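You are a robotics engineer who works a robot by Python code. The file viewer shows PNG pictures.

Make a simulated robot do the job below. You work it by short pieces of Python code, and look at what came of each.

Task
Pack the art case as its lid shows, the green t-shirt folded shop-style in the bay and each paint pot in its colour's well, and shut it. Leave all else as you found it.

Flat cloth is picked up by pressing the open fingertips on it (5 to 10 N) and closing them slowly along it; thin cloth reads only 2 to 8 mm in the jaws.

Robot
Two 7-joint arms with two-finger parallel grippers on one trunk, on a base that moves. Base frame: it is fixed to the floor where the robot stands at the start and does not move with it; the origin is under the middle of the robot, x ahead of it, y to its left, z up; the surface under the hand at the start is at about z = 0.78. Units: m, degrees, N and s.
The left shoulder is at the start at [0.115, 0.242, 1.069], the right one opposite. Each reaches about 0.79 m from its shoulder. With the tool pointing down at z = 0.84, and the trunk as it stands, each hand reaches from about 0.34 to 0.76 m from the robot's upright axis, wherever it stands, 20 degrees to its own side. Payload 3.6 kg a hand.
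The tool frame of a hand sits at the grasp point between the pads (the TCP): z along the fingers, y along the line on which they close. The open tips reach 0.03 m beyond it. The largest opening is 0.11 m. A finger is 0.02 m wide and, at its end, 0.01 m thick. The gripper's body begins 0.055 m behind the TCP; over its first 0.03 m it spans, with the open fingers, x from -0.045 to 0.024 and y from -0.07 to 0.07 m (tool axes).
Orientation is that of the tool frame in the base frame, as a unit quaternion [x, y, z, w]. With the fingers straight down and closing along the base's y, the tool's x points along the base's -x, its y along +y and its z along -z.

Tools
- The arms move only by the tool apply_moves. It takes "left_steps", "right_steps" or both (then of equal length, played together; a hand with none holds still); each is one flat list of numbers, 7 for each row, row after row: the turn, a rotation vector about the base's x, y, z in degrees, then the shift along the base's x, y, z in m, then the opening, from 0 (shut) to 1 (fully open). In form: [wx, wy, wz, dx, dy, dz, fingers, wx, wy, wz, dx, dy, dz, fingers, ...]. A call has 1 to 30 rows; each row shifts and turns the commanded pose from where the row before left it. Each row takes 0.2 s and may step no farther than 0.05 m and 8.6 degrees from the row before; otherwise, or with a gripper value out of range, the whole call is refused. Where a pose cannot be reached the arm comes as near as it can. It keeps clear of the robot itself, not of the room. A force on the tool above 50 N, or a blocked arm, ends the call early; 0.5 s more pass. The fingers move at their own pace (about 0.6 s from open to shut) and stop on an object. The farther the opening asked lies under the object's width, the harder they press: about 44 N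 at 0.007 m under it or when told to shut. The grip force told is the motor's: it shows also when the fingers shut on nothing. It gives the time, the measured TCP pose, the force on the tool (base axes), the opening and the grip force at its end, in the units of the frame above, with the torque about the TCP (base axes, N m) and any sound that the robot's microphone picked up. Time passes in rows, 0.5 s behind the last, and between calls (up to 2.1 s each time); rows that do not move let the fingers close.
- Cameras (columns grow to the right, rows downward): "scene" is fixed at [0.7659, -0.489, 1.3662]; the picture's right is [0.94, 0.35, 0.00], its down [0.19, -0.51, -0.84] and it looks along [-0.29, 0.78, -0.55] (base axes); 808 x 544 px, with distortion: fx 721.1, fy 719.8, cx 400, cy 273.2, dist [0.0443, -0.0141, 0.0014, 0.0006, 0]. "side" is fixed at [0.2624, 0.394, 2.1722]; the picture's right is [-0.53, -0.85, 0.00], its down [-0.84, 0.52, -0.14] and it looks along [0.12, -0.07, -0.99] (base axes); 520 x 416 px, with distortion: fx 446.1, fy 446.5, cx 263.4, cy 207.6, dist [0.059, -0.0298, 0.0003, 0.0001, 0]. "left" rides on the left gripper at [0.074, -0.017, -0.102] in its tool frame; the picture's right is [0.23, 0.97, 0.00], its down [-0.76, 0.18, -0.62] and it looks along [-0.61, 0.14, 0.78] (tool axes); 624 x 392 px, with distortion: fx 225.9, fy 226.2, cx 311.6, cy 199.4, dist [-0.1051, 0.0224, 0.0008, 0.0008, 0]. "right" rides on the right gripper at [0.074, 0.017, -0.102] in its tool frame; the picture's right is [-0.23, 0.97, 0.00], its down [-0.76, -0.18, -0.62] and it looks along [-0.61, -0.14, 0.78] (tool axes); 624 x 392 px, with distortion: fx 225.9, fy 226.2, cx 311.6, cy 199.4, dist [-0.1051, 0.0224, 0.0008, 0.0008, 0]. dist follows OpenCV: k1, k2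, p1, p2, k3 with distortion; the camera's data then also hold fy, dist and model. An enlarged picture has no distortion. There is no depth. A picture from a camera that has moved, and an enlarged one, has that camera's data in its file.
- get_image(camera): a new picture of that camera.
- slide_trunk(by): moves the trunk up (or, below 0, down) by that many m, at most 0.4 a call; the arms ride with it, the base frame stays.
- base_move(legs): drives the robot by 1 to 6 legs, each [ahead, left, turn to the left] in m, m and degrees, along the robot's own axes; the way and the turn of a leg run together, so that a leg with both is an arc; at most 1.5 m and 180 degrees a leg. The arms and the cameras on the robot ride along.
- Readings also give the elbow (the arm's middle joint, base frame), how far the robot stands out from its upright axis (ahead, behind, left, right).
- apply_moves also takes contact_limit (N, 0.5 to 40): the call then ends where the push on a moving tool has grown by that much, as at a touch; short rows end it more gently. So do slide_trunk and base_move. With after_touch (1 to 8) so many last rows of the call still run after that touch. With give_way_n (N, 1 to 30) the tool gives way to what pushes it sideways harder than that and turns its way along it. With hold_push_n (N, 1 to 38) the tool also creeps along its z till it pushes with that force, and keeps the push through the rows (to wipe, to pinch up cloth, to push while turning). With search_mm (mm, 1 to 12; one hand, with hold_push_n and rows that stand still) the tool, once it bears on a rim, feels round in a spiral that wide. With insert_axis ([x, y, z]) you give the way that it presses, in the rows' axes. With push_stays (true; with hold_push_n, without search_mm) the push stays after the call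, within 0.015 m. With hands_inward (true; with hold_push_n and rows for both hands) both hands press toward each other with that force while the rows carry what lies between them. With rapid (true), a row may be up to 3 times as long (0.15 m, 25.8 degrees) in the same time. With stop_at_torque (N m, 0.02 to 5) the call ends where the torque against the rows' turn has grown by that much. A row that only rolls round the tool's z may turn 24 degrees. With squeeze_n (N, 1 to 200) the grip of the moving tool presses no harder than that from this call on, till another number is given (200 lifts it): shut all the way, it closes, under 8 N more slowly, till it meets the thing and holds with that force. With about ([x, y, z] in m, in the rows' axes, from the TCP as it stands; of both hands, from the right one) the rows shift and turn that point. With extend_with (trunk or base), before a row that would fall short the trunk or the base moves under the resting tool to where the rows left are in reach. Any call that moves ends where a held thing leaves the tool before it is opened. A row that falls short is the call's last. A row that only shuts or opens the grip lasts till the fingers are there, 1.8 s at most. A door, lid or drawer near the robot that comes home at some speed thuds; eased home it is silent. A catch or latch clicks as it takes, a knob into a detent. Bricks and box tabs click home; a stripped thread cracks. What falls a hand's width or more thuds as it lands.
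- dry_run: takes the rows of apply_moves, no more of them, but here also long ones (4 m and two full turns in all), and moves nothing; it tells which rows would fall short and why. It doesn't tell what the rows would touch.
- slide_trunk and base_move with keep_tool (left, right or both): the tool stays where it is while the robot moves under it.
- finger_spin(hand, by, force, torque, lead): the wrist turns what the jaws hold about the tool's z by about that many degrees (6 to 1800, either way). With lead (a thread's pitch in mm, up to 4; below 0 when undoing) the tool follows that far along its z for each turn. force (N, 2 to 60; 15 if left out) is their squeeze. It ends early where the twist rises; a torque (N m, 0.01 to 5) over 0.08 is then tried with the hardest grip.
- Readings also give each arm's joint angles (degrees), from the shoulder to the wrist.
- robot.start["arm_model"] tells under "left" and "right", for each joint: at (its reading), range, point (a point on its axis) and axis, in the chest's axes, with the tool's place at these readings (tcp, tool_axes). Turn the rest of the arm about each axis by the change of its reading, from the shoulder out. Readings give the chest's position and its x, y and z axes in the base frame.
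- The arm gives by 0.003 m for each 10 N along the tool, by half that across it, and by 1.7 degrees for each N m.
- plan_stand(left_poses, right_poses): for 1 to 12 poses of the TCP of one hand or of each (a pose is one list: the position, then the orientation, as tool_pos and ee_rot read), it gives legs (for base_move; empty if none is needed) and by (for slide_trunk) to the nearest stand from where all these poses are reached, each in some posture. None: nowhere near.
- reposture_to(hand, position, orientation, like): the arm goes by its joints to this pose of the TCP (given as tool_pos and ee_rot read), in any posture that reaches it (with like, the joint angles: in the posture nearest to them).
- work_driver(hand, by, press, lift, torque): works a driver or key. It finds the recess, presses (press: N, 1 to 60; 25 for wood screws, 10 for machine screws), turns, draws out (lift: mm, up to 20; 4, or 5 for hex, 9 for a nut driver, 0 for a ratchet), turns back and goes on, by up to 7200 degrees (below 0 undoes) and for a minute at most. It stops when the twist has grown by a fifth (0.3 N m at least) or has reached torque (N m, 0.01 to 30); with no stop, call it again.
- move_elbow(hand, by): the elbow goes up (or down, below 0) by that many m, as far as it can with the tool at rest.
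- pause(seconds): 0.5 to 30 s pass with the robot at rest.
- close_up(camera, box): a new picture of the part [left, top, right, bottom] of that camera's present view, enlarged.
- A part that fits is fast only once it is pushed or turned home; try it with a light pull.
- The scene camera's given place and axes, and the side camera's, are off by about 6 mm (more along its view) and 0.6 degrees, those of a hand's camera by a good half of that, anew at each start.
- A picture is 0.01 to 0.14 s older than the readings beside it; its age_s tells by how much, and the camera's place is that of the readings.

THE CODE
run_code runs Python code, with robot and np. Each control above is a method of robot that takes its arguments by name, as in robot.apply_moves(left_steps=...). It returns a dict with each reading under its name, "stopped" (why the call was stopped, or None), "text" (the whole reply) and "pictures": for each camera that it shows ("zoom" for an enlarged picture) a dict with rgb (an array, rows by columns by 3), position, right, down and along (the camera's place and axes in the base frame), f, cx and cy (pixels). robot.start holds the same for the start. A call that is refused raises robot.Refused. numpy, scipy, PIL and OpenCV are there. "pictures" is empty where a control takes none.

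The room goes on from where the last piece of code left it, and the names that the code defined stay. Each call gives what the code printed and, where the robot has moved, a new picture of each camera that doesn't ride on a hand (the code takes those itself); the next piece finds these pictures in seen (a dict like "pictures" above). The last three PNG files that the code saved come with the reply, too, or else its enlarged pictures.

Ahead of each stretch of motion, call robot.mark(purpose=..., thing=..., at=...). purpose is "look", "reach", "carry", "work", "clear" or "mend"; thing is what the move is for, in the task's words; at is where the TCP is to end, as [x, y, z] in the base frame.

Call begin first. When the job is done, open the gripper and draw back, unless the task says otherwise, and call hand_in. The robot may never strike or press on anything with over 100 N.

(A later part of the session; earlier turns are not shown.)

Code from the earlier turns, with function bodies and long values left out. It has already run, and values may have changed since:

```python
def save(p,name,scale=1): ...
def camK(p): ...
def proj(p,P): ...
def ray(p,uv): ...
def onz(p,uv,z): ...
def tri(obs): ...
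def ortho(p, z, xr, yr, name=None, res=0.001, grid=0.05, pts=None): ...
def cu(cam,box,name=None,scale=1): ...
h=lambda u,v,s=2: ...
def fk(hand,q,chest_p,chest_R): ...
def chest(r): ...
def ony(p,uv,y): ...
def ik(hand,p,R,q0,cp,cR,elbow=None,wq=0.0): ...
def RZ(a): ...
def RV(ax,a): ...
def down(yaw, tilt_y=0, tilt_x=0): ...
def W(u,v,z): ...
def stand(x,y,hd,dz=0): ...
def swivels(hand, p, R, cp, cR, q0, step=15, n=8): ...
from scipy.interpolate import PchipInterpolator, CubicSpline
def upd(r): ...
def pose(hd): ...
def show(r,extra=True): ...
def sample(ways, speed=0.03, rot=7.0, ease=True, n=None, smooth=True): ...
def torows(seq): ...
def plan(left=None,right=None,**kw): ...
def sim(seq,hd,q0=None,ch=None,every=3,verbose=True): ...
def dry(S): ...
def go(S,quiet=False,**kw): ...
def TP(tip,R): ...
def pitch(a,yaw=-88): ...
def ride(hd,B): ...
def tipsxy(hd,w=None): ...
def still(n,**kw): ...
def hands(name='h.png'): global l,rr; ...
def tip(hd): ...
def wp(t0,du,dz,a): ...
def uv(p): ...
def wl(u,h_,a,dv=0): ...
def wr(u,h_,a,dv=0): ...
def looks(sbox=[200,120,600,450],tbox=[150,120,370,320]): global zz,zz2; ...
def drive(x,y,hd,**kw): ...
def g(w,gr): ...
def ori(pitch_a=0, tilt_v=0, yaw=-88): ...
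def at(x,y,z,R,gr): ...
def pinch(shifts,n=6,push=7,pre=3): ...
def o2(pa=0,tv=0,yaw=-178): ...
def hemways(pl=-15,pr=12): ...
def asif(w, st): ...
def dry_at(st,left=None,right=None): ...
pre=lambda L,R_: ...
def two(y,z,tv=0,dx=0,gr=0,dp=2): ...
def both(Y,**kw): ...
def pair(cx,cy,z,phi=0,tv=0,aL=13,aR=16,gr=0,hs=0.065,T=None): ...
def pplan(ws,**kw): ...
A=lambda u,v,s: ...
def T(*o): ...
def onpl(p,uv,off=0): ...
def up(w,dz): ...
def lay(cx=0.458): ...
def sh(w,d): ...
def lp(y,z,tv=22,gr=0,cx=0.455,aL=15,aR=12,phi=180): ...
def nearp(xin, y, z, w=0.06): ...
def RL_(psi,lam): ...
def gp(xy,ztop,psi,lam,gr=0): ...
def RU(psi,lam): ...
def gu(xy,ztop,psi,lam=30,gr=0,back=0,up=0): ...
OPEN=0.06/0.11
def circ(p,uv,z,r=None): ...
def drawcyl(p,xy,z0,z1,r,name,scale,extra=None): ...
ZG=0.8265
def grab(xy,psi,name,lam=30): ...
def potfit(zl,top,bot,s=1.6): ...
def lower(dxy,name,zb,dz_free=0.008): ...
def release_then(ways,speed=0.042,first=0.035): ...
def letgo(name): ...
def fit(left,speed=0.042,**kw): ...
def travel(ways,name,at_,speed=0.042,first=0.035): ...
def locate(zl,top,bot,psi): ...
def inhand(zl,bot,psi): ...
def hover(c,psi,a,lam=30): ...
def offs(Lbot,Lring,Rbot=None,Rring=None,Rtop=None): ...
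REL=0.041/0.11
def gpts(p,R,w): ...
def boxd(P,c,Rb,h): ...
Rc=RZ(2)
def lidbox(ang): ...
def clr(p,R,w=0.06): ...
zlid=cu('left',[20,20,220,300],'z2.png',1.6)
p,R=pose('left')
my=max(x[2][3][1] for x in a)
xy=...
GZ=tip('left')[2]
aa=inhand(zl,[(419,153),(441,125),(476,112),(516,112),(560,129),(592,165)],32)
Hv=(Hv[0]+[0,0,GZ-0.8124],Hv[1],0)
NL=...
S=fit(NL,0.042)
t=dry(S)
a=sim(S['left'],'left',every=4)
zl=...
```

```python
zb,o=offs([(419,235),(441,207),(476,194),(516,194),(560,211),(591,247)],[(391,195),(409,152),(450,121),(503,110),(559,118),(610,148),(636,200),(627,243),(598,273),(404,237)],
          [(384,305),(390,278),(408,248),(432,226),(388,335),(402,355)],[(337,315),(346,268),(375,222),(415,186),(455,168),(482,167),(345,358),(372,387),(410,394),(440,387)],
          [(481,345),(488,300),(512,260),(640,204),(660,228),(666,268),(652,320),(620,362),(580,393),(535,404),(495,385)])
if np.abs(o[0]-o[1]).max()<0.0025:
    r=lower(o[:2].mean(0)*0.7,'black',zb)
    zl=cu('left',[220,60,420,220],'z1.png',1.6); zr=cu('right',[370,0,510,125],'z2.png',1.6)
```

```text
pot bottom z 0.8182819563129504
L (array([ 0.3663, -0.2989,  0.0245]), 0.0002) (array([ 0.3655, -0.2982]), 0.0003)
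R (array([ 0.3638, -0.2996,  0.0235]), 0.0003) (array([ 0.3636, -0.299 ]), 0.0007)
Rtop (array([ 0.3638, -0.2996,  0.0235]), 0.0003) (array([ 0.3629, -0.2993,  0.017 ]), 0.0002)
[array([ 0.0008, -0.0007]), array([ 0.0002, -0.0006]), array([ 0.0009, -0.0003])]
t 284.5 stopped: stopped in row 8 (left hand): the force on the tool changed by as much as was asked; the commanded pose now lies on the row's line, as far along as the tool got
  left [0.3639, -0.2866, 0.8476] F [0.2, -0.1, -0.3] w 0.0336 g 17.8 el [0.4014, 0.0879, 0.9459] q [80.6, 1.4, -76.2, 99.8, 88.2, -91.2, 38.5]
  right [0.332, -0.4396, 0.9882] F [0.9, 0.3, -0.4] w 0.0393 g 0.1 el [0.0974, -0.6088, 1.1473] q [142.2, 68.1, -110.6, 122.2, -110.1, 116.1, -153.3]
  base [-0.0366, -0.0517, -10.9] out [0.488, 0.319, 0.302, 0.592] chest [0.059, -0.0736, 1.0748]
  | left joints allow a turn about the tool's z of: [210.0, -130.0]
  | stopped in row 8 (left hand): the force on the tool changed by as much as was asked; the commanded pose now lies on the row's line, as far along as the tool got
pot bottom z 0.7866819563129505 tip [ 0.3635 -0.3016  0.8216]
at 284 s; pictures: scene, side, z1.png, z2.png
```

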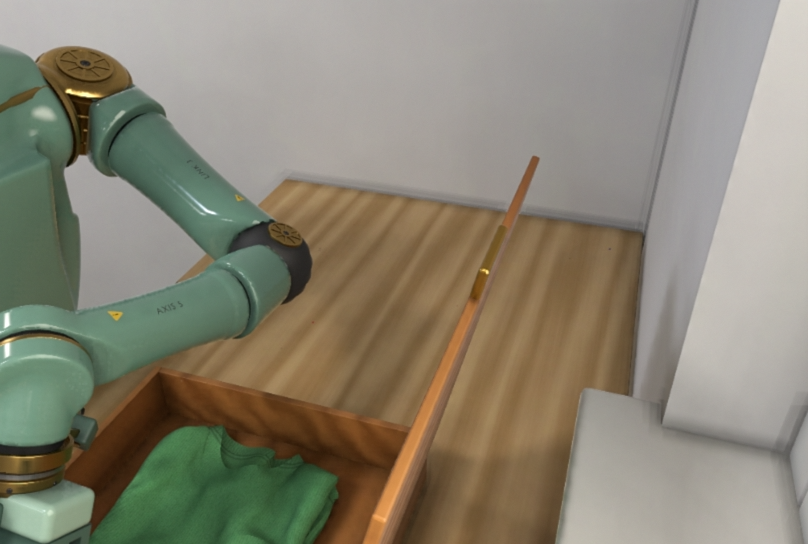

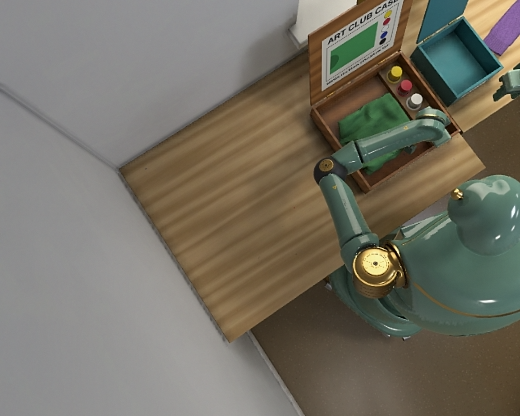

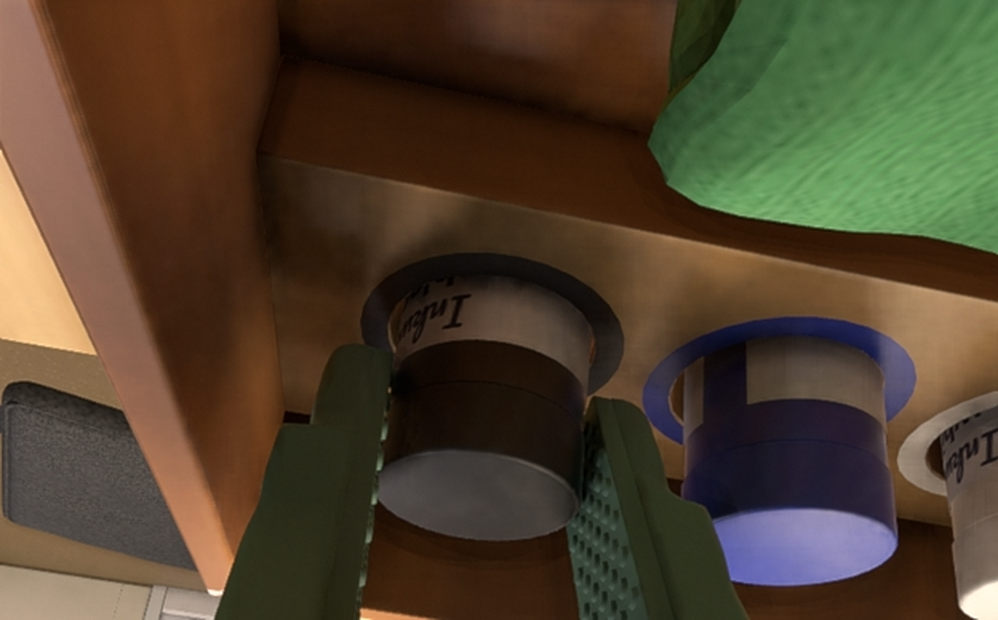

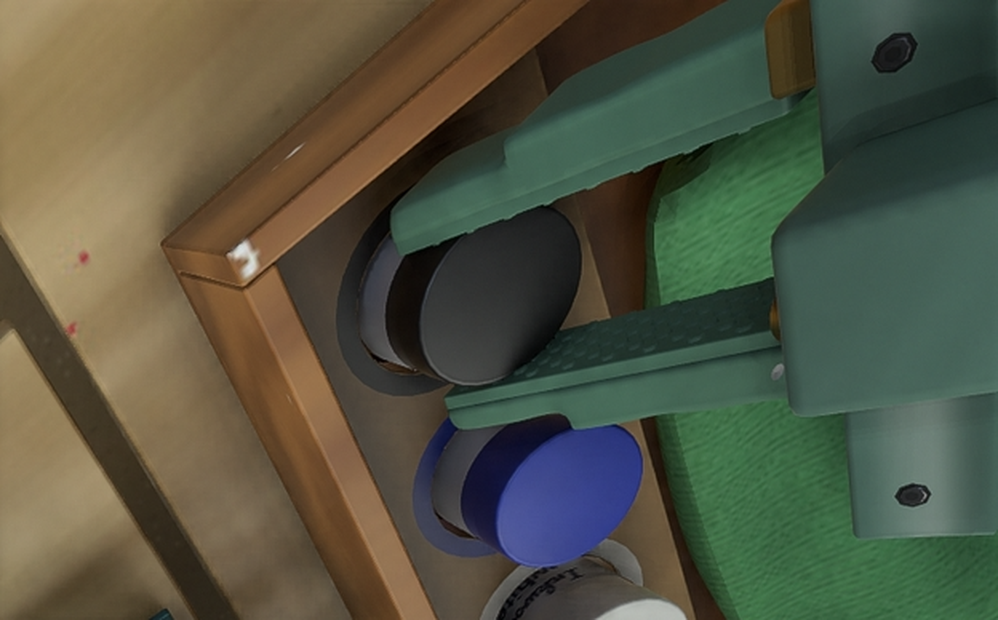

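```python
zt=cu('scene',[420,190,550,320],'z1.png',1.4)
zt2=cu('side',[290,0,420,110],'z2.png',2)
zt3=cu('scene',[330,120,600,544],'z3.png',1.4)
```

```text
at 284 s; pictures: z1.png, z2.png, z3.png
```

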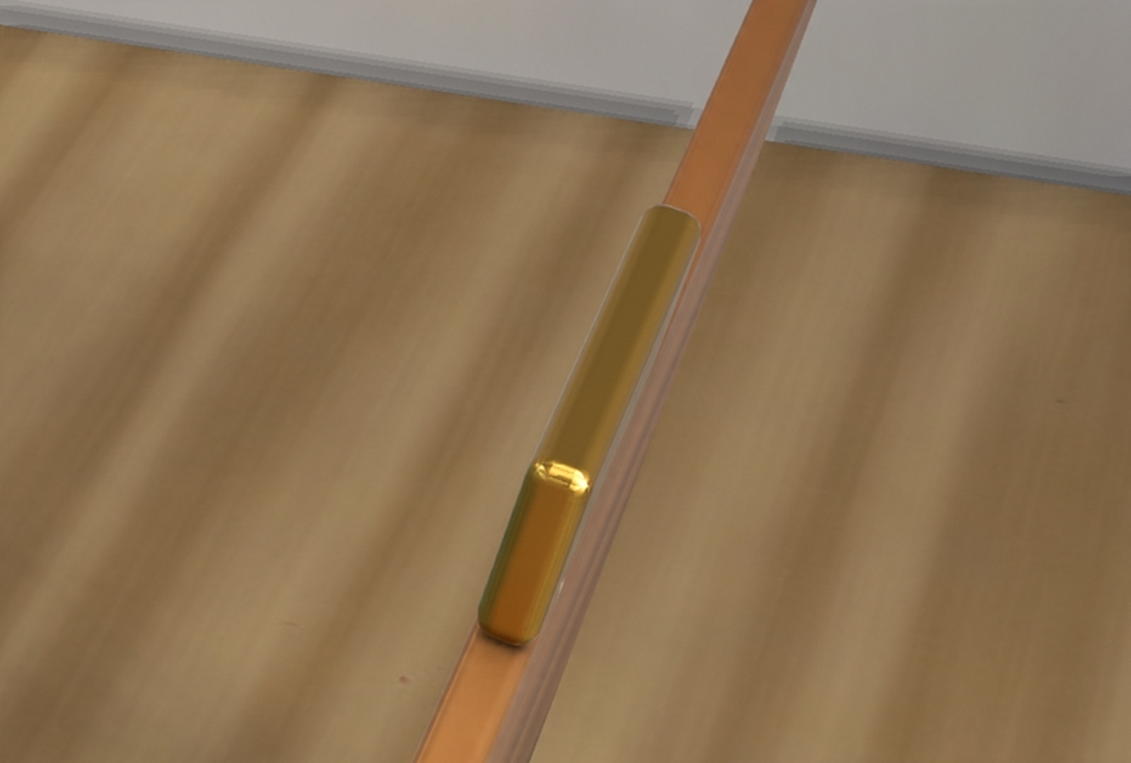

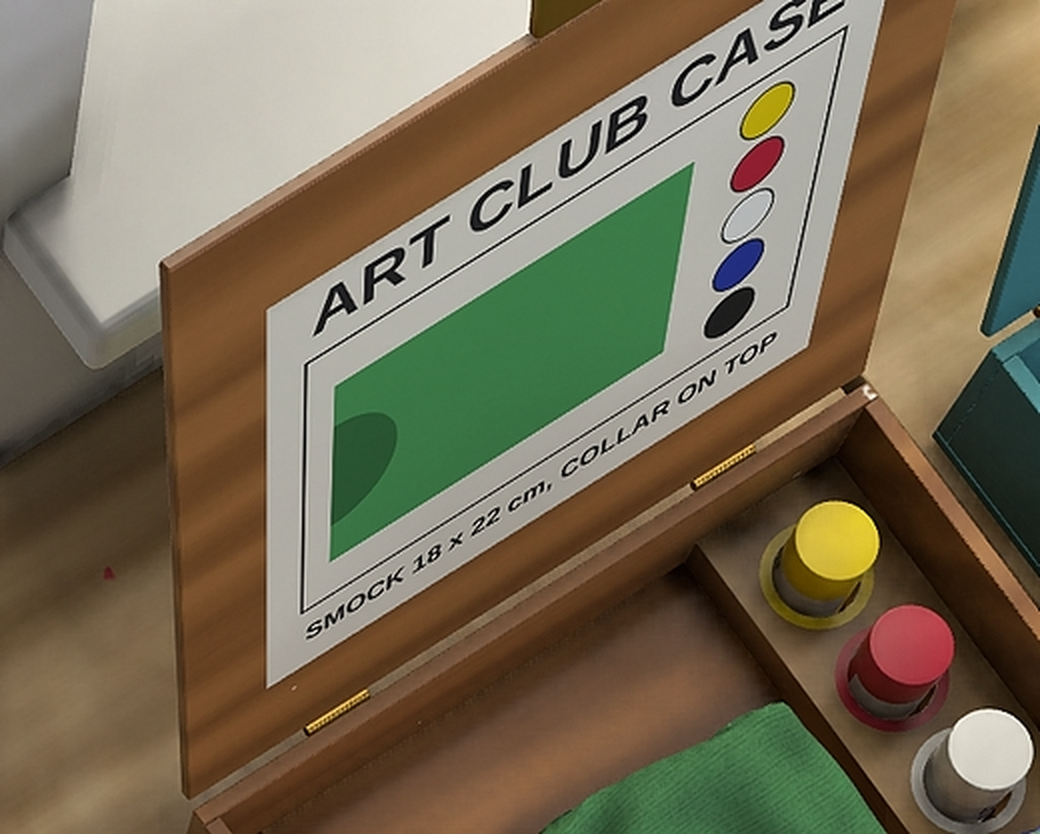

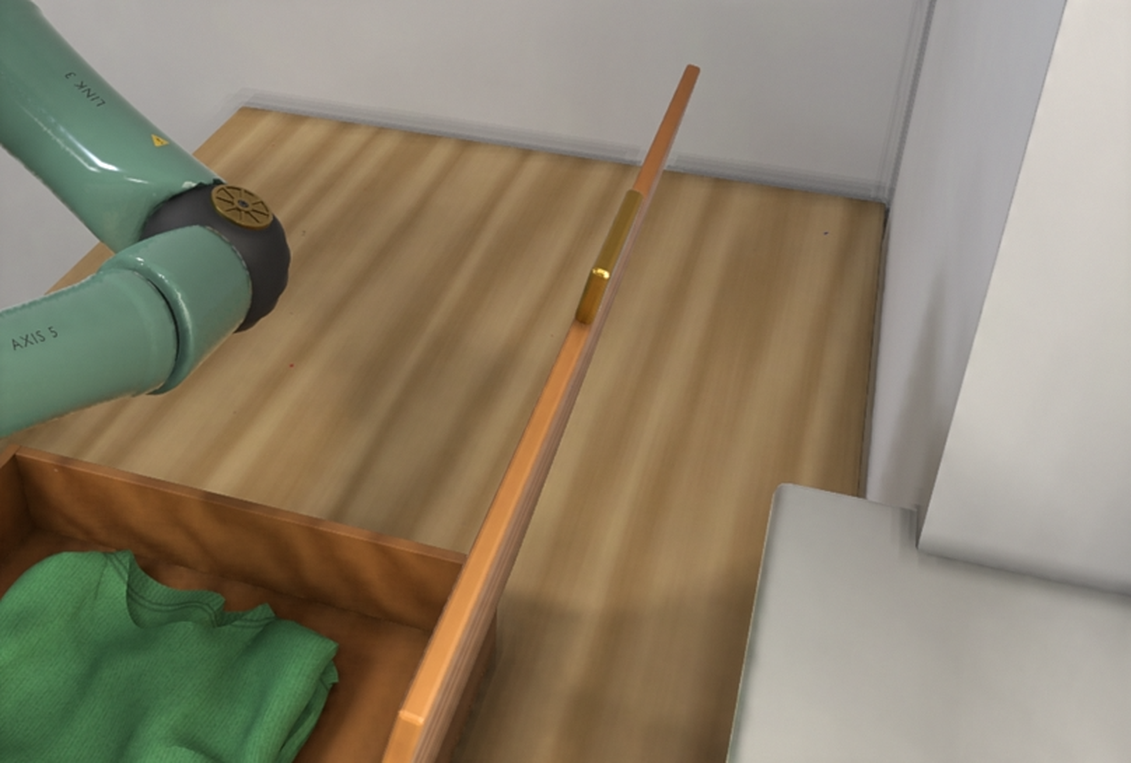

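```python
print('top edge: left',onz(zt3,[A(693,66,1.4)],1.1485),'right',onz(zt3,[A(411,716,1.4)],1.1485))
tb=onz(zt,[A(505,637,1.4)],1.1485)[0]; print('tab right foot',tb)
c,v=ray(zt,[A(560,470,1.4)]); tt=c+v[0]*(tb[1]-c[1])/v[0][1]; print('tab right top',tt,np.linalg.norm(tt-tb))
print('tab left top',onz(zt,[A(672,208,1.4)],tt[2]))
print('side: tab left foot',onz(zt2,[A(533,37,2)],1.1475),'lid corner',onz(zt2,[A(165,268,2)],1.1485))
print('hinges',onz(zt2,[A(338,712,2),A(724,467,2)],0.85))
print('lid low corner (left cam)',T((zlid,A(345,228,1.6)),(zt2,A(186,797,2))), onz(zlid,[A(345,228,1.6),A(321,206,1.6),A(283,192,1.6)],0.849))
```

```text
top edge: left [[0.6882 0.0032 1.1485]] right [[ 0.6991 -0.3314  1.1485]]
tab right foot [ 0.6948 -0.1866  1.1485]
tab right top [ 0.6986 -0.1866  1.1671] 0.019021428631129465
tab left top [[ 0.6968 -0.1381  1.1671]]
side: tab left foot [[ 0.6935 -0.1412  1.1475]] lid corner [[0.6883 0.0028 1.1485]]
hinges [[ 0.6142 -0.0679  0.85  ]
 [ 0.6195 -0.2588  0.85  ]]
lid low corner (left cam) (array([0.6196, 0.0026, 0.8507]), [0.0036, 0.0036]) [[ 0.6224 -0.0039  0.849 ]
 [ 0.617   0.0017  0.849 ]
 [ 0.6096 -0.0001  0.849 ]]
at 284 s; pictures: none, as the robot has not moved
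```

```python
HG=np.array([0.6225,-0.166,0.8505]); TH0=104.2
def lidR(th): return Rc@RV(np.array([0,1.,0]),th)     # columns: -radial, along hinge, outer normal
def lidpose(th,r=None,dy=0.015,gap=0.034,dn=0.0):
    f=1-th/TH0
    if r is None: r=0.318+0.008*np.clip(f*1.4,0,1)
    z=(1-f)*np.array([0.33,-0.82,-0.47])+f*np.array([-0.06,-0.74,-0.67]); z/=np.linalg.norm(z)
    Rl=lidR(th); n=Rl[:,2]; y=n-(n@z)*z; y/=np.linalg.norm(y); R=np.c_[np.cross(y,z),y,z]
    Q=HG+Rl@np.array([-r,dy,dn])
    return (Q-0.018*z,R,gap/0.11)
def fpts(p,R,w,side):
    return p+np.array([(x,side*(w/2+t),z) for x in(-0.01,0,0.01) for t in(0,0.005,0.011) for z in np.linspace(0.03,-0.05,33)])@R.T
def bodypts(p,R,w):
    P=gpts(p,R,w); L=(P-p)@R; return P[L[:,2]<-0.052]
def lidclr(w_,th):
    p,R,g=w_; w=g*0.11; Rl=lidR(th)
    lid=(HG+Rl@np.array([-0.154,0,0]),Rl,np.array([0.154,0.168,0.003])); tab=(HG+Rl@np.array([-0.318,0,0]),Rl,np.array([0.01,0.025,0.003]))
    case=(np.array([0.467,-0.1715,0.814]),Rc,np.array([0.1555,0.168,0.034]))
    o=[boxd(bodypts(p,R,w),*lid)]
    for s in(1,-1): P=fpts(p,R,w,s); o+=[boxd(P,*lid),boxd(P,*tab)]
    o.append(boxd(fpts(p,R,w,-1),*case)); return np.round(o,4)
print('body-lid | outer finger: lid, tab | inner finger: lid, tab | inner finger-case')
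for th in(104.2,90,75,60,45,30,15,5,0): print(th,np.round(lidpose(th)[0],3),lidclr(lidpose(th),th))
G0=lidpose(TH0); n0=lidR(TH0)[:,2]; din=G0[1][:,2]-(G0[1][:,2]@n0)*n0; din/=np.linalg.norm(din)
PRE=(G0[0]-0.045*din,G0[1],0.042/0.11)
p,R=pose('left')
NL=[(p-R[:,2]*0.01+[0,0,0.035],R,REL),(np.array([0.41,-0.22,0.99]),RU(-87,37),0.38),(np.array([0.55,-0.12,1.15]),RU(-76,52),0.38),(PRE[0]+[-0.05,0.005,0.012],PRE[1],0.38),PRE]
S=fit(NL,0.04); print(len(S['left']),dry(S)); print([float(lidclr(w_,TH0).min()) for w_ in S['left'][4:]])
a=sim(S['left'],'left',every=4)
S2=sample({'left':[PRE,G0]+[lidpose(th) for th in np.linspace(TH0,0,12)[1:]]},speed=0.025)
b=sim(S2['left'],'left',q0=a[-1][0],every=3)
print(dry({'left':[S['left'][0]]+NL+[G0]+[lidpose(th) for th in np.linspace(TH0,0,12)[1:]]}))
```

```text
body-lid | outer finger: lid, tab | inner finger: lid, tab | inner finger-case
104.2 [ 0.694 -0.134  1.167] [0.0189 0.0114 0.0097 0.0076 0.0076 0.3028]
90 [ 0.617 -0.136  1.179] [0.02   0.0144 0.0111 0.0104 0.0104 0.3038]
75 [ 0.535 -0.139  1.17 ] [-0.0007  0.0144  0.0134  0.0134  0.0134  0.2903]
60 [ 0.458 -0.142  1.14 ] [0.0167 0.0118 0.0118 0.0155 0.0123 0.2565]
45 [ 0.391 -0.145  1.091] [0.     0.0085 0.0085 0.0169 0.0106 0.2039]
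30 [ 0.339 -0.147  1.025] [0.02   0.0052 0.0051 0.0165 0.0095 0.1357]
15 [ 0.307 -0.148  0.947] [0.0102 0.0052 0.0025 0.012  0.0082 0.0566]
5 [ 0.298 -0.149  0.891] [0.002  0.0084 0.0017 0.0074 0.008  0.0062]
0 [ 0.297 -0.149  0.863] [0.0015 0.0105 0.0016 0.0029 0.0073 0.0006]
18 every row is in reach
[0.059, 0.0903, 0.12, 0.1492, 0.1515, 0.1371, 0.1207, 0.1022, 0.0821, 0.0627, 0.0391, 0.0223, 0.0216, 0.0162]
   l 0 [ 0.3639 -0.2863  0.8573] [ 82.   2. -76. 100.  89. -92.  39.] err 0.000 el [0.4026 0.0872 0.9507] wr [ 0.3661 -0.1911  1.0217]
   l 4 [ 0.3966 -0.235   0.9686] [ 92.  11. -66. 109. 103. -96.  44.] err 0.000 el [0.4286 0.1383 1.0084] wr [ 0.3926 -0.1249  1.1234]
   l 8 [ 0.4775 -0.1623  1.0833] [ 98.  23. -53. 105. 114. -97.  37.] err 0.000 el [0.4316 0.2059 1.0508] wr [ 0.4558 -0.0295  1.2175]
   l 12 [ 0.5872 -0.1026  1.1757] [103.  26. -43.  85. 117. -96.  25.] err 0.000 el [0.4293 0.2217 1.0781] wr [0.5402 0.0481 1.2815]
   l 16 [ 0.6972 -0.0925  1.1854] [107.  17. -38.  54. 110. -90.   5.] err 0.000 el [0.4337 0.1757 1.0992] wr [0.6345 0.0631 1.2747]
   l 0 [ 0.6971 -0.1035  1.18  ] [106.  16. -39.  54. 109. -88.   5.] err 0.000 el [0.4342 0.17   1.0965] wr [0.6344 0.0521 1.2692]
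   l 3 [ 0.6716 -0.1347  1.1725] [104.  15. -40.  62. 107. -87.   6.] err 0.000 el [0.4351 0.1645 1.0857] wr [0.6124 0.0209 1.264 ]
   l 6 [ 0.595  -0.1371  1.1787] [102.  21. -42.  82. 110. -91.  11.] err 0.000 el [0.4336 0.1943 1.0748] wr [0.5445 0.0181 1.2759]
   l 9 [ 0.5242 -0.1397  1.1677] [101.  24. -43.  98. 112. -93.  13.] err 0.000 el [0.431  0.2133 1.0663] wr [0.4828 0.0147 1.2704]
   l 12 [ 0.4577 -0.1421  1.1403] [ 98.  26. -44. 112. 113. -94.  13.] err 0.000 el [0.4284 0.2246 1.0529] wr [0.4257 0.0109 1.2482]
   l 15 [ 0.3993 -0.1444  1.0986] [ 94.  27. -46. 125. 110. -94.  11.] err 0.000 el [0.4257 0.2275 1.0308] wr [0.3766 0.0067 1.2115]
   l 18 [ 0.3518 -0.1463  1.0447] [ 87.  26. -49. 135. 104. -94.   5.] err 0.000 el [0.4195 0.2244 0.9944] wr [0.3385 0.0026 1.162 ]
   l 21 [ 0.3182 -0.1478  0.9812] [ 76.  26. -54. 142.  95. -94. -10.] err 0.000 el [0.4013 0.2233 0.9423] wr [ 0.3143 -0.0016  1.1025]
   l 24 [ 0.3006 -0.1487  0.9116] [ 64.  27. -59. 142.  84. -90. -36.] err 0.000 el [0.3663 0.2354 0.8883] wr [ 0.3058 -0.0057  1.0366]
   l 27 [ 0.2973 -0.1491  0.8626] [ 56.  29. -63. 139.  78. -85. -58.] err 0.000 el [0.34   0.25   0.8632] wr [ 0.3086 -0.0085  0.9898]
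every row is in reach
at 284 s; pictures: scene, side
```

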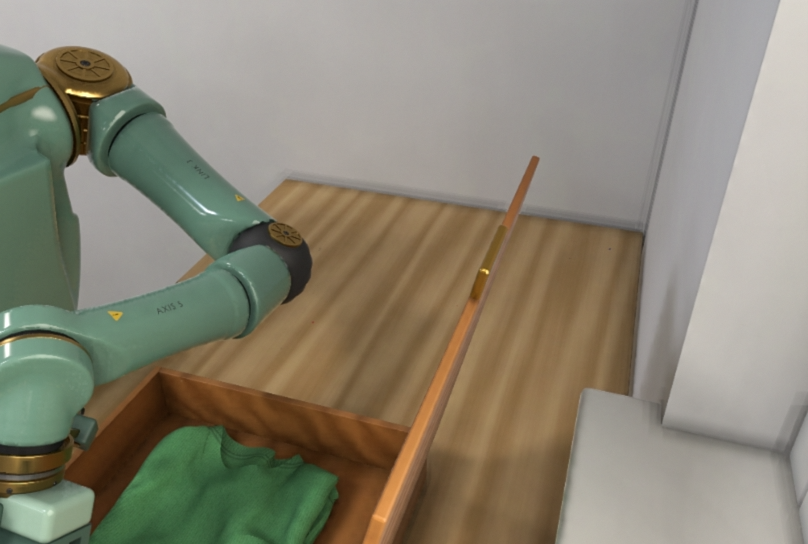

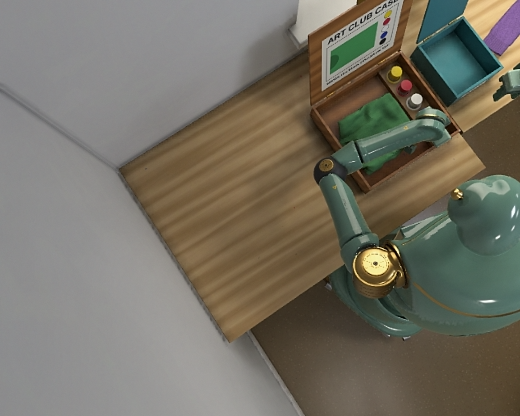

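```python
KT=np.array([0,10,20,38,55,72,88,104.2]); ZR=PchipInterpolator(KT,[-0.06,-0.15,-0.27,-0.50,-0.67,-0.72,-0.60,-0.42]); ZN=PchipInterpolator(KT,[-0.71,-0.70,-0.66,-0.50,-0.25,0.05,0.30,0.43])
GAP=PchipInterpolator(KT,[0.040,0.040,0.038,0.032,0.024,0.022,0.026,0.032]); RR_=PchipInterpolator(KT,[0.326,0.326,0.324,0.321,0.319,0.318,0.318,0.318])
def lidpose(th,dy=0.013,dn=0.0,dr=0.0,gap=None):
    k=float(np.clip(th,0,TH0)); zr,zn=float(ZR(k)),float(ZN(k)); Rl=lidR(th); Ro=lidR(k)
    z=Ro@np.array([-zr,-np.sqrt(1-zr*zr-zn*zn),zn]); n=Ro[:,2]; y=n-(n@z)*z; y/=np.linalg.norm(y); R=np.c_[np.cross(y,z),y,z]
    Q=HG+Rl@np.array([-(float(RR_(k))+dr),dy,dn])
    return (Q-0.018*z,R,(float(GAP(k)) if gap is None else gap)/0.11)
def grid(xr,yr,zr,st=0.006):
    g=[np.linspace(a,b,max(2,int((b-a)/st)+1)) for a,b in(xr,yr,zr)]
    return np.array(np.meshgrid(*g)).reshape(3,-1).T
BODY=np.vstack([grid((-0.024,0.024),(-0.07,0.07),(-0.115,-0.055)),grid((-0.046,-0.024),(-0.022,0.022),(-0.12,-0.055)),grid((0.058,0.1),(-0.038,0.004),(-0.13,-0.085)),grid((0.03,0.07),(-0.025,0),(-0.155,-0.11)),grid((-0.045,0.045),(-0.045,0.045),(-0.24,-0.115),0.01)])
def bodypts(p,R,w): return p+BODY@R.T
print('body-lid | outer finger: lid, tab | inner finger: lid, tab | inner finger-case')
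for th in(104.2,96,88,80,72,64,55,45,35,25,15,5,0): print(th,np.round(lidpose(th)[0],3),lidclr(lidpose(th),th))
SL=(-0.037,0.008,-11)
ch=stand(*SL); G0=lidpose(TH0); n0=lidR(TH0)[:,2]; din=G0[1][:,2]-(G0[1][:,2]@n0)*n0; din/=np.linalg.norm(din)
PRE=(G0[0]-0.045*din,G0[1],0.042/0.11)
S2=sample({'left':[PRE,G0]+[lidpose(th) for th in np.linspace(TH0,-2,14)[1:]]},speed=0.025)
b=sim(S2['left'],'left',q0=[107,17,-38,54,110,-90,5],ch=ch,every=3)
```

```text
body-lid | outer finger: lid, tab | inner finger: lid, tab | inner finger-case
104.2 [ 0.694 -0.136  1.168] [0.0252 0.0111 0.0074 0.0063 0.0063 0.3018]
96 [ 0.649 -0.138  1.177] [0.0321 0.0111 0.0059 0.0058 0.0058 0.3012]
88 [ 0.605 -0.14   1.179] [0.0241 0.0105 0.0055 0.0058 0.0058 0.3001]
80 [ 0.561 -0.142  1.175] [0.0147 0.0093 0.006  0.0063 0.0063 0.2942]
72 [ 0.519 -0.144  1.165] [0.015  0.0082 0.0073 0.0074 0.0074 0.2828]
64 [ 0.478 -0.145  1.149] [0.0132 0.0071 0.0071 0.0087 0.007  0.2657]
55 [ 0.436 -0.147  1.124] [0.012  0.0056 0.0056 0.0101 0.0057 0.2401]
45 [ 0.393 -0.148  1.089] [0.0065 0.0051 0.0051 0.0128 0.006  0.2033]
35 [ 0.357 -0.15   1.048] [0.0197 0.0046 0.0046 0.0147 0.0069 0.1591]
25 [ 0.328 -0.151  1.   ] [0.0309 0.0037 0.0037 0.015  0.0079 0.1094]
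15 [ 0.307 -0.151  0.948] [0.0212 0.0034 0.0031 0.0143 0.0091 0.0558]
5 [ 0.296 -0.152  0.892] [0.0088 0.0055 0.0027 0.0116 0.0093 0.0084]
0 [ 0.295 -0.152  0.863] [0.0027 0.0066 0.0026 0.0102 0.0094 0.0054]
   l 0 [ 0.6974 -0.1071  1.1821] [112.   6. -42.  42. 104. -85.   3.] err 0.000 el [0.4273 0.1758 1.1248] wr [0.6325 0.0426 1.2795]
   l 3 [ 0.6685 -0.1376  1.1736] [110.   5. -45.  52. 101. -85.   6.] err 0.000 el [0.4285 0.1723 1.1138] wr [0.603  0.0081 1.2764]
   l 6 [ 0.5928 -0.1408  1.1785] [110.  11. -50.  74. 103. -93.  16.] err 0.000 el [0.4323 0.1994 1.11  ] wr [ 0.528  -0.0036  1.2929]
   l 9 [ 0.5211 -0.144   1.1657] [111.  13. -53.  88. 108. -99.  21.] err 0.000 el [0.4325 0.2119 1.1139] wr [ 0.4649 -0.0139  1.2922]
   l 12 [ 0.4545 -0.1462  1.1363] [108.  15. -55. 102. 110. -99.  22.] err 0.000 el [0.4345 0.221  1.0993] wr [ 0.4117 -0.0144  1.2662]
   l 15 [ 0.3964 -0.1482  1.0925] [103.  15. -57. 114. 108. -98.  20.] err 0.000 el [0.4359 0.2209 1.0737] wr [ 0.3671 -0.0157  1.2255]
   l 18 [ 0.3495 -0.1498  1.0367] [ 96.  14. -60. 124. 101. -97.  12.] err 0.000 el [0.4335 0.2162 1.0303] wr [ 0.3324 -0.016   1.1705]
   l 21 [ 0.3159 -0.1511  0.9721] [ 86.  14. -65. 130.  91. -96.  -1.] err 0.000 el [0.4225 0.213  0.9782] wr [ 0.3057 -0.0182  1.1075]
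   l 24 [ 0.2973 -0.1517  0.9017] [ 76.  15. -74. 133.  76. -93. -19.] err 0.000 el [0.4009 0.2215 0.9247] wr [ 0.286  -0.0191  1.0373]
   l 27 [ 0.2949 -0.1518  0.8519] [ 70.  17. -79. 132.  64. -88. -31.] err 0.000 el [0.3826 0.2349 0.8941] wr [ 0.2788 -0.019   0.9868]
at 284 s; pictures: none, as the robot has not moved
```

```python
ZR=PchipInterpolator(KT,[-0.14,-0.2,-0.32,-0.57,-0.72,-0.75,-0.62,-0.42]); ZN=PchipInterpolator(KT,[-0.75,-0.73,-0.67,-0.50,-0.25,0.05,0.30,0.43])
GAP=PchipInterpolator(KT,[0.044,0.043,0.040,0.033,0.025,0.022,0.026,0.032]); RR_=PchipInterpolator(KT,[0.3275,0.327,0.325,0.322,0.32,0.319,0.319,0.318])
for th in(104.2,88,72,64,55,45,35,25,15,5,0): print(th,np.round(lidpose(th)[0],3),lidclr(lidpose(th),th))
print('1 cm past shut',lidclr(lidpose(-1.8),0))
REL=0.040/0.11
letgo('black')
p,R=pose('left'); pr,Rr=pose('right')
NL=[(p-R[:,2]*0.01+[0,0,0.035],R,REL),(np.array([0.40,-0.255,0.975]),RU(-88,35),0.38)]
FR=[(pr+[-0.003,-0.03,0],Rr,0.36),(pr+[-0.008,-0.085,0],Rr,0.36)]
S=plan(left=NL,right=FR,speed=0.033)
robot.mark(purpose='clear',thing='black paint pot',at=[float(x) for x in NL[-1][0]])
r=go(S,quiet=True)
G0=lidpose(TH0)
robot.mark(purpose='reach',thing='art case lid (tab)',at=[float(x) for x in G0[0]])
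r=drive(*SL)
n0=lidR(TH0)[:,2]; din=G0[1][:,2]-(G0[1][:,2]@n0)*n0; din/=np.linalg.norm(din)
PRE=(G0[0]-0.045*din,G0[1],0.042/0.11)
NL=[(np.array([0.54,-0.12,1.135]),RU(-77,51),0.38),(PRE[0]+[-0.05,0.007,0.008],PRE[1],0.38),PRE]
S=fit(NL,0.038); t=dry(S); print(len(S['left']),t); cl=[float(lidclr(w_,TH0).min()) for w_ in S['left']]; print(cl)
if t.startswith('every') and min(cl)>0.011:
    r=go(S)
    hands(); zl=cu('left',[220,80,420,240],'z1.png',1.6); zt=cu('scene',[400,130,600,330],'z2.png',1.4)
```

```text
104.2 [ 0.694 -0.136  1.168] [0.0252 0.0111 0.0074 0.0063 0.0063 0.3018]
88 [ 0.605 -0.141  1.18 ] [0.0241 0.011  0.0057 0.0058 0.0058 0.3009]
72 [ 0.518 -0.145  1.166] [0.0224 0.0083 0.0074 0.0074 0.0074 0.2837]
64 [ 0.477 -0.146  1.15 ] [0.0216 0.0073 0.0073 0.009  0.0074 0.2666]
55 [ 0.434 -0.148  1.126] [0.0233 0.0061 0.0061 0.0111 0.0067 0.2409]
45 [ 0.392 -0.149  1.091] [0.0204 0.0056 0.0056 0.0143 0.0074 0.2042]
35 [ 0.355 -0.151  1.049] [0.0204 0.0051 0.0051 0.017  0.0085 0.16  ]
25 [ 0.327 -0.151  1.001] [0.0325 0.0043 0.0043 0.0177 0.0094 0.1098]
15 [ 0.306 -0.152  0.948] [0.0298 0.0034 0.0033 0.0172 0.0107 0.0563]
5 [ 0.294 -0.153  0.893] [0.0213 0.0046 0.0027 0.0158 0.0113 0.0112]
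0 [ 0.292 -0.153  0.864] [0.0182 0.0052 0.0026 0.0151 0.0113 0.0084]
1 cm past shut [ 0.0156  0.0026 -0.0026  0.0168  0.018   0.0083]
opened 0.04 None
t 289.1 stopped: None
  left [0.3995, -0.1955, 0.9763] F [0.5, 0.3, -0.2] w 0.0419 g 0.1 el [0.4273, 0.18, 1.0195] q [92.9, 7.5, -66.2, 104.3, 102.9, -96.1, 43.5]
  right [0.3223, -0.4656, 0.9886] F [-0.2, 0.5, -0.1] w 0.0393 g 0.0 el [0.0508, -0.5634, 1.1339] q [153.6, 76.3, -124.3, 114.3, -116.2, 120.5, -172.5]
  base [-0.0368, 0.0063, -10.8] out [0.516, 0.321, 0.32, 0.61] chest [0.058, -0.0134, 1.077]
14 every row is in reach
[0.098, 0.1089, 0.1299, 0.1586, 0.1479, 0.132, 0.1146, 0.0958, 0.0772, 0.0612, 0.0348, 0.0214, 0.023, 0.015]
t 292.2 stopped: None
  left [0.6963, -0.0973, 1.188] F [0.3, -0.1, -0.8] w 0.0419 g 0.0 el [0.429, 0.1821, 1.127] q [111.0, 7.1, -40.4, 44.9, 104.1, -87.4, 4.4]
  right [0.3225, -0.4654, 0.9887] F [-0.9, 0.8, -0.9] w 0.0393 g 0.1 el [0.053, -0.5591, 1.1329] q [153.7, 76.3, -124.3, 114.3, -116.2, 120.7, -172.6]
  base [-0.0368, 0.0061, -10.8] out [0.78, 0.321, 0.337, 0.61] chest [0.0587, -0.013, 1.0768]
  | left joints allow a turn about the tool's z of: [170.0, -170.0]
at 292 s; pictures: scene, side, h.png, z1.png, z2.png
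```

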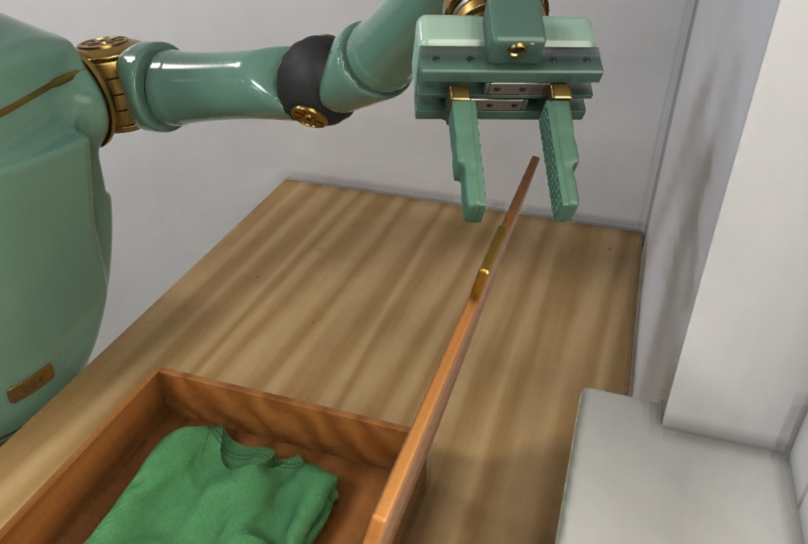

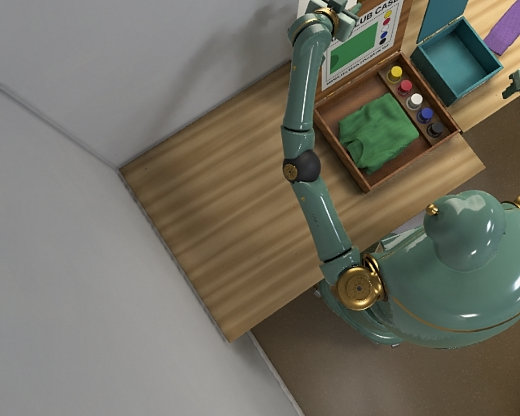

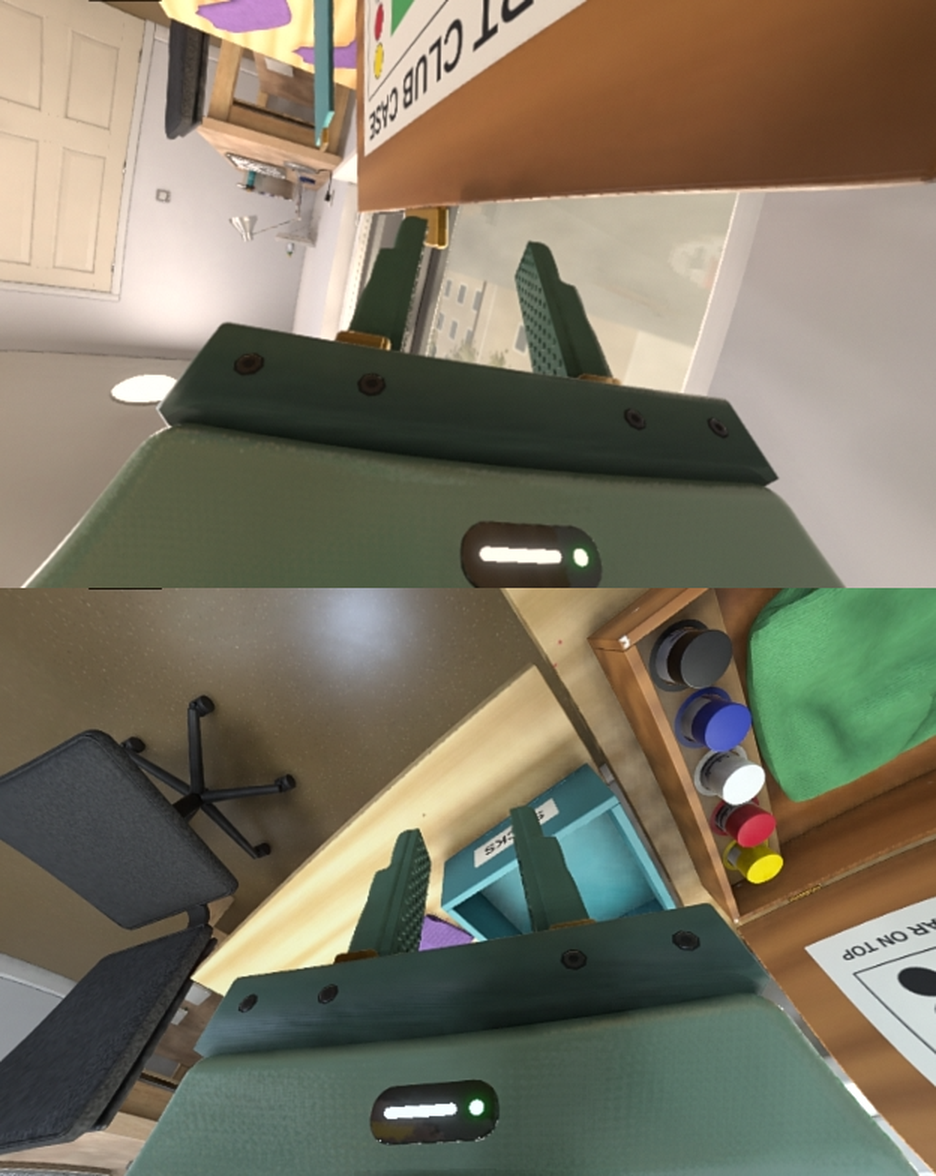

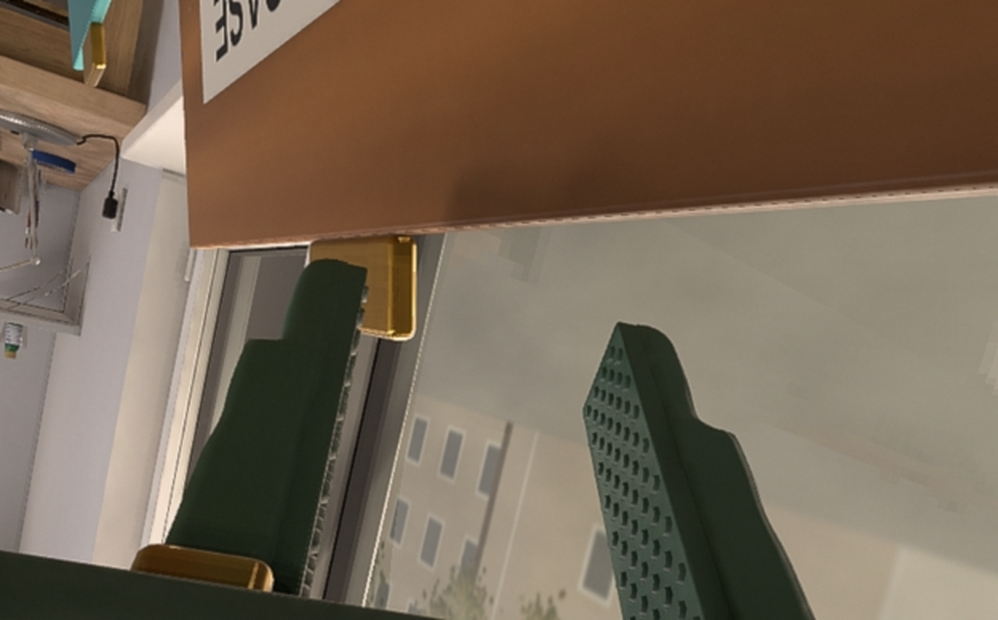

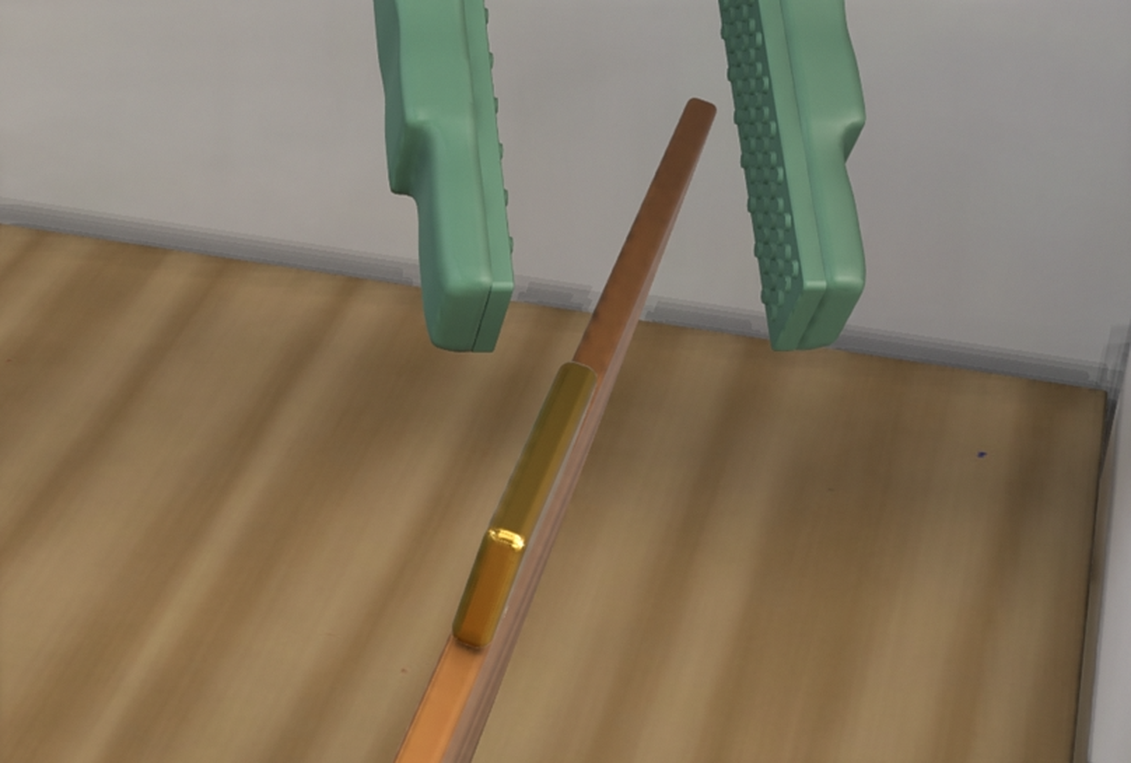

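```python
print('tips pred in scene',np.round(proj(zt,tipsxy('left'))*1.4)); print(np.array(tipsxy('left')))
print('tab left top',T((zt,A(578,366,1.4)),(zl,A(405,339,1.6))))
Rl=lidR(TH0); tl=HG+Rl@np.array([-0.3275,0.025,0]); print('model',tl,proj(zt,[tl])*1.4,proj(zl,[tl,HG+Rl@np.array([-0.3075,0.025,0]),HG+Rl@np.array([-0.3075,-0.168,-0.003])])*1.6)
zz2=cu('side',[320,55,460,195],'z1.png',2)
zr=cu('right',[400,0,624,215],'z2.png',1.6)
```

```text
tips pred in scene [[545. 256.]
 [478. 256.]
 [827. 254.]
 [893. 254.]
 [522. 325.]
 [457. 326.]
 [792. 324.]
 [855. 323.]]
[[ 0.6897 -0.1341  1.1818]
 [ 0.6806 -0.1382  1.1821]
 [ 0.7279 -0.1169  1.1805]
 [ 0.737  -0.1128  1.1802]
 [ 0.685  -0.125   1.1646]
 [ 0.6759 -0.1291  1.1649]
 [ 0.7232 -0.1077  1.1634]
 [ 0.7323 -0.1036  1.1631]]
tab left top (array([ 0.7019, -0.1418,  1.1721]), [0.005, 0.005])
model [ 0.7019 -0.1382  1.168 ] [[612.9194 365.1111]] [[397.2036 303.8242]
 [395.9179 196.3229]
 [185.6294 229.9763]]
at 292 s; pictures: z1.png, z2.png
```

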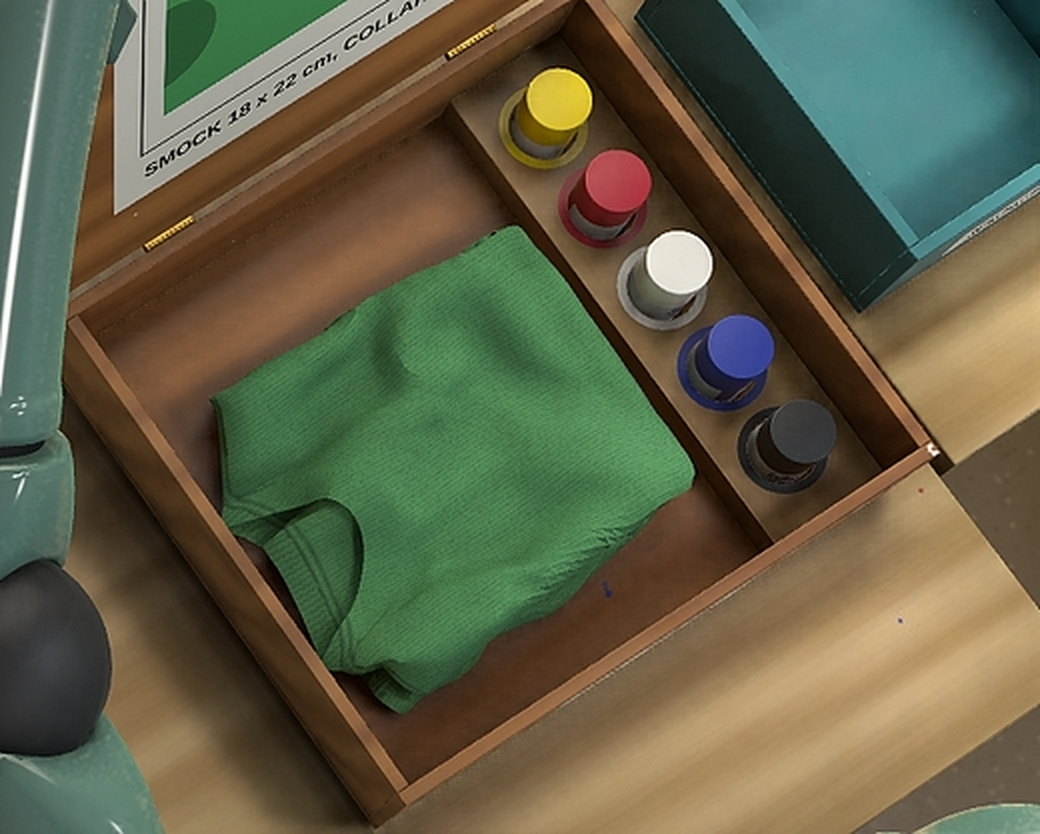

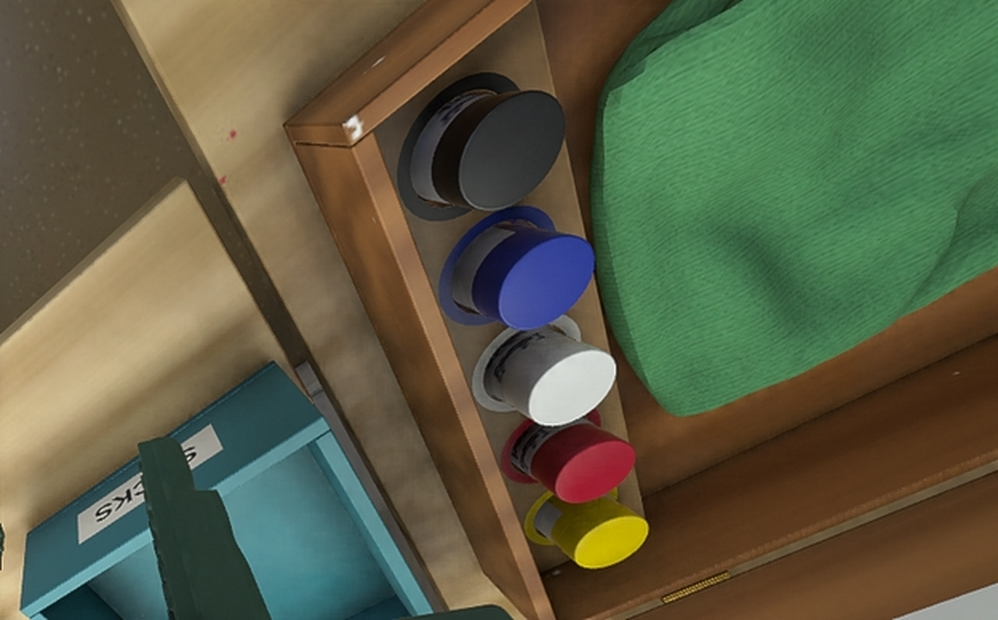

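```python
HG=np.array([0.6225,-0.166,0.853]); TH0=103.8; KT[-1]=TH0
RR_=PchipInterpolator(KT,[0.3275,0.327,0.326,0.324,0.323,0.322,0.322,0.321])
NL=[lidpose(TH0)]+[lidpose(th) for th in(100,92,84,76,68)]
S=plan(left=NL,speed=0.02)
t=dry(S); print(len(S['left']),t)
if t.startswith('every'):
    robot.mark(purpose='work',thing='art case lid',at=[float(x) for x in NL[-1][0]])
    r=go(S)
    hands(); zl=cu('left',[220,80,420,240],'z1.png',1.6)
```

```text
16 every row is in reach
t 295.9 stopped: None
  left [0.4987, -0.1446, 1.1628] F [-1.2, 1.0, 0.0] w 0.0224 g 0.0 el [0.4319, 0.2069, 1.1177] q [110.6, 12.5, -53.0, 91.9, 110.7, -103.7, 24.0]
  right [0.3223, -0.4653, 0.9888] F [-0.2, 1.2, -0.1] w 0.0393 g 0.1 el [0.053, -0.5591, 1.1329] q [153.7, 76.3, -124.3, 114.3, -116.2, 120.7, -172.6]
  base [-0.0368, 0.0061, -10.8] out [0.584, 0.321, 0.358, 0.61] chest [0.0586, -0.0129, 1.0768]
  | left joints allow a turn about the tool's z of: [210.0, -200.0]
at 296 s; pictures: scene, side, h.png, z1.png
```

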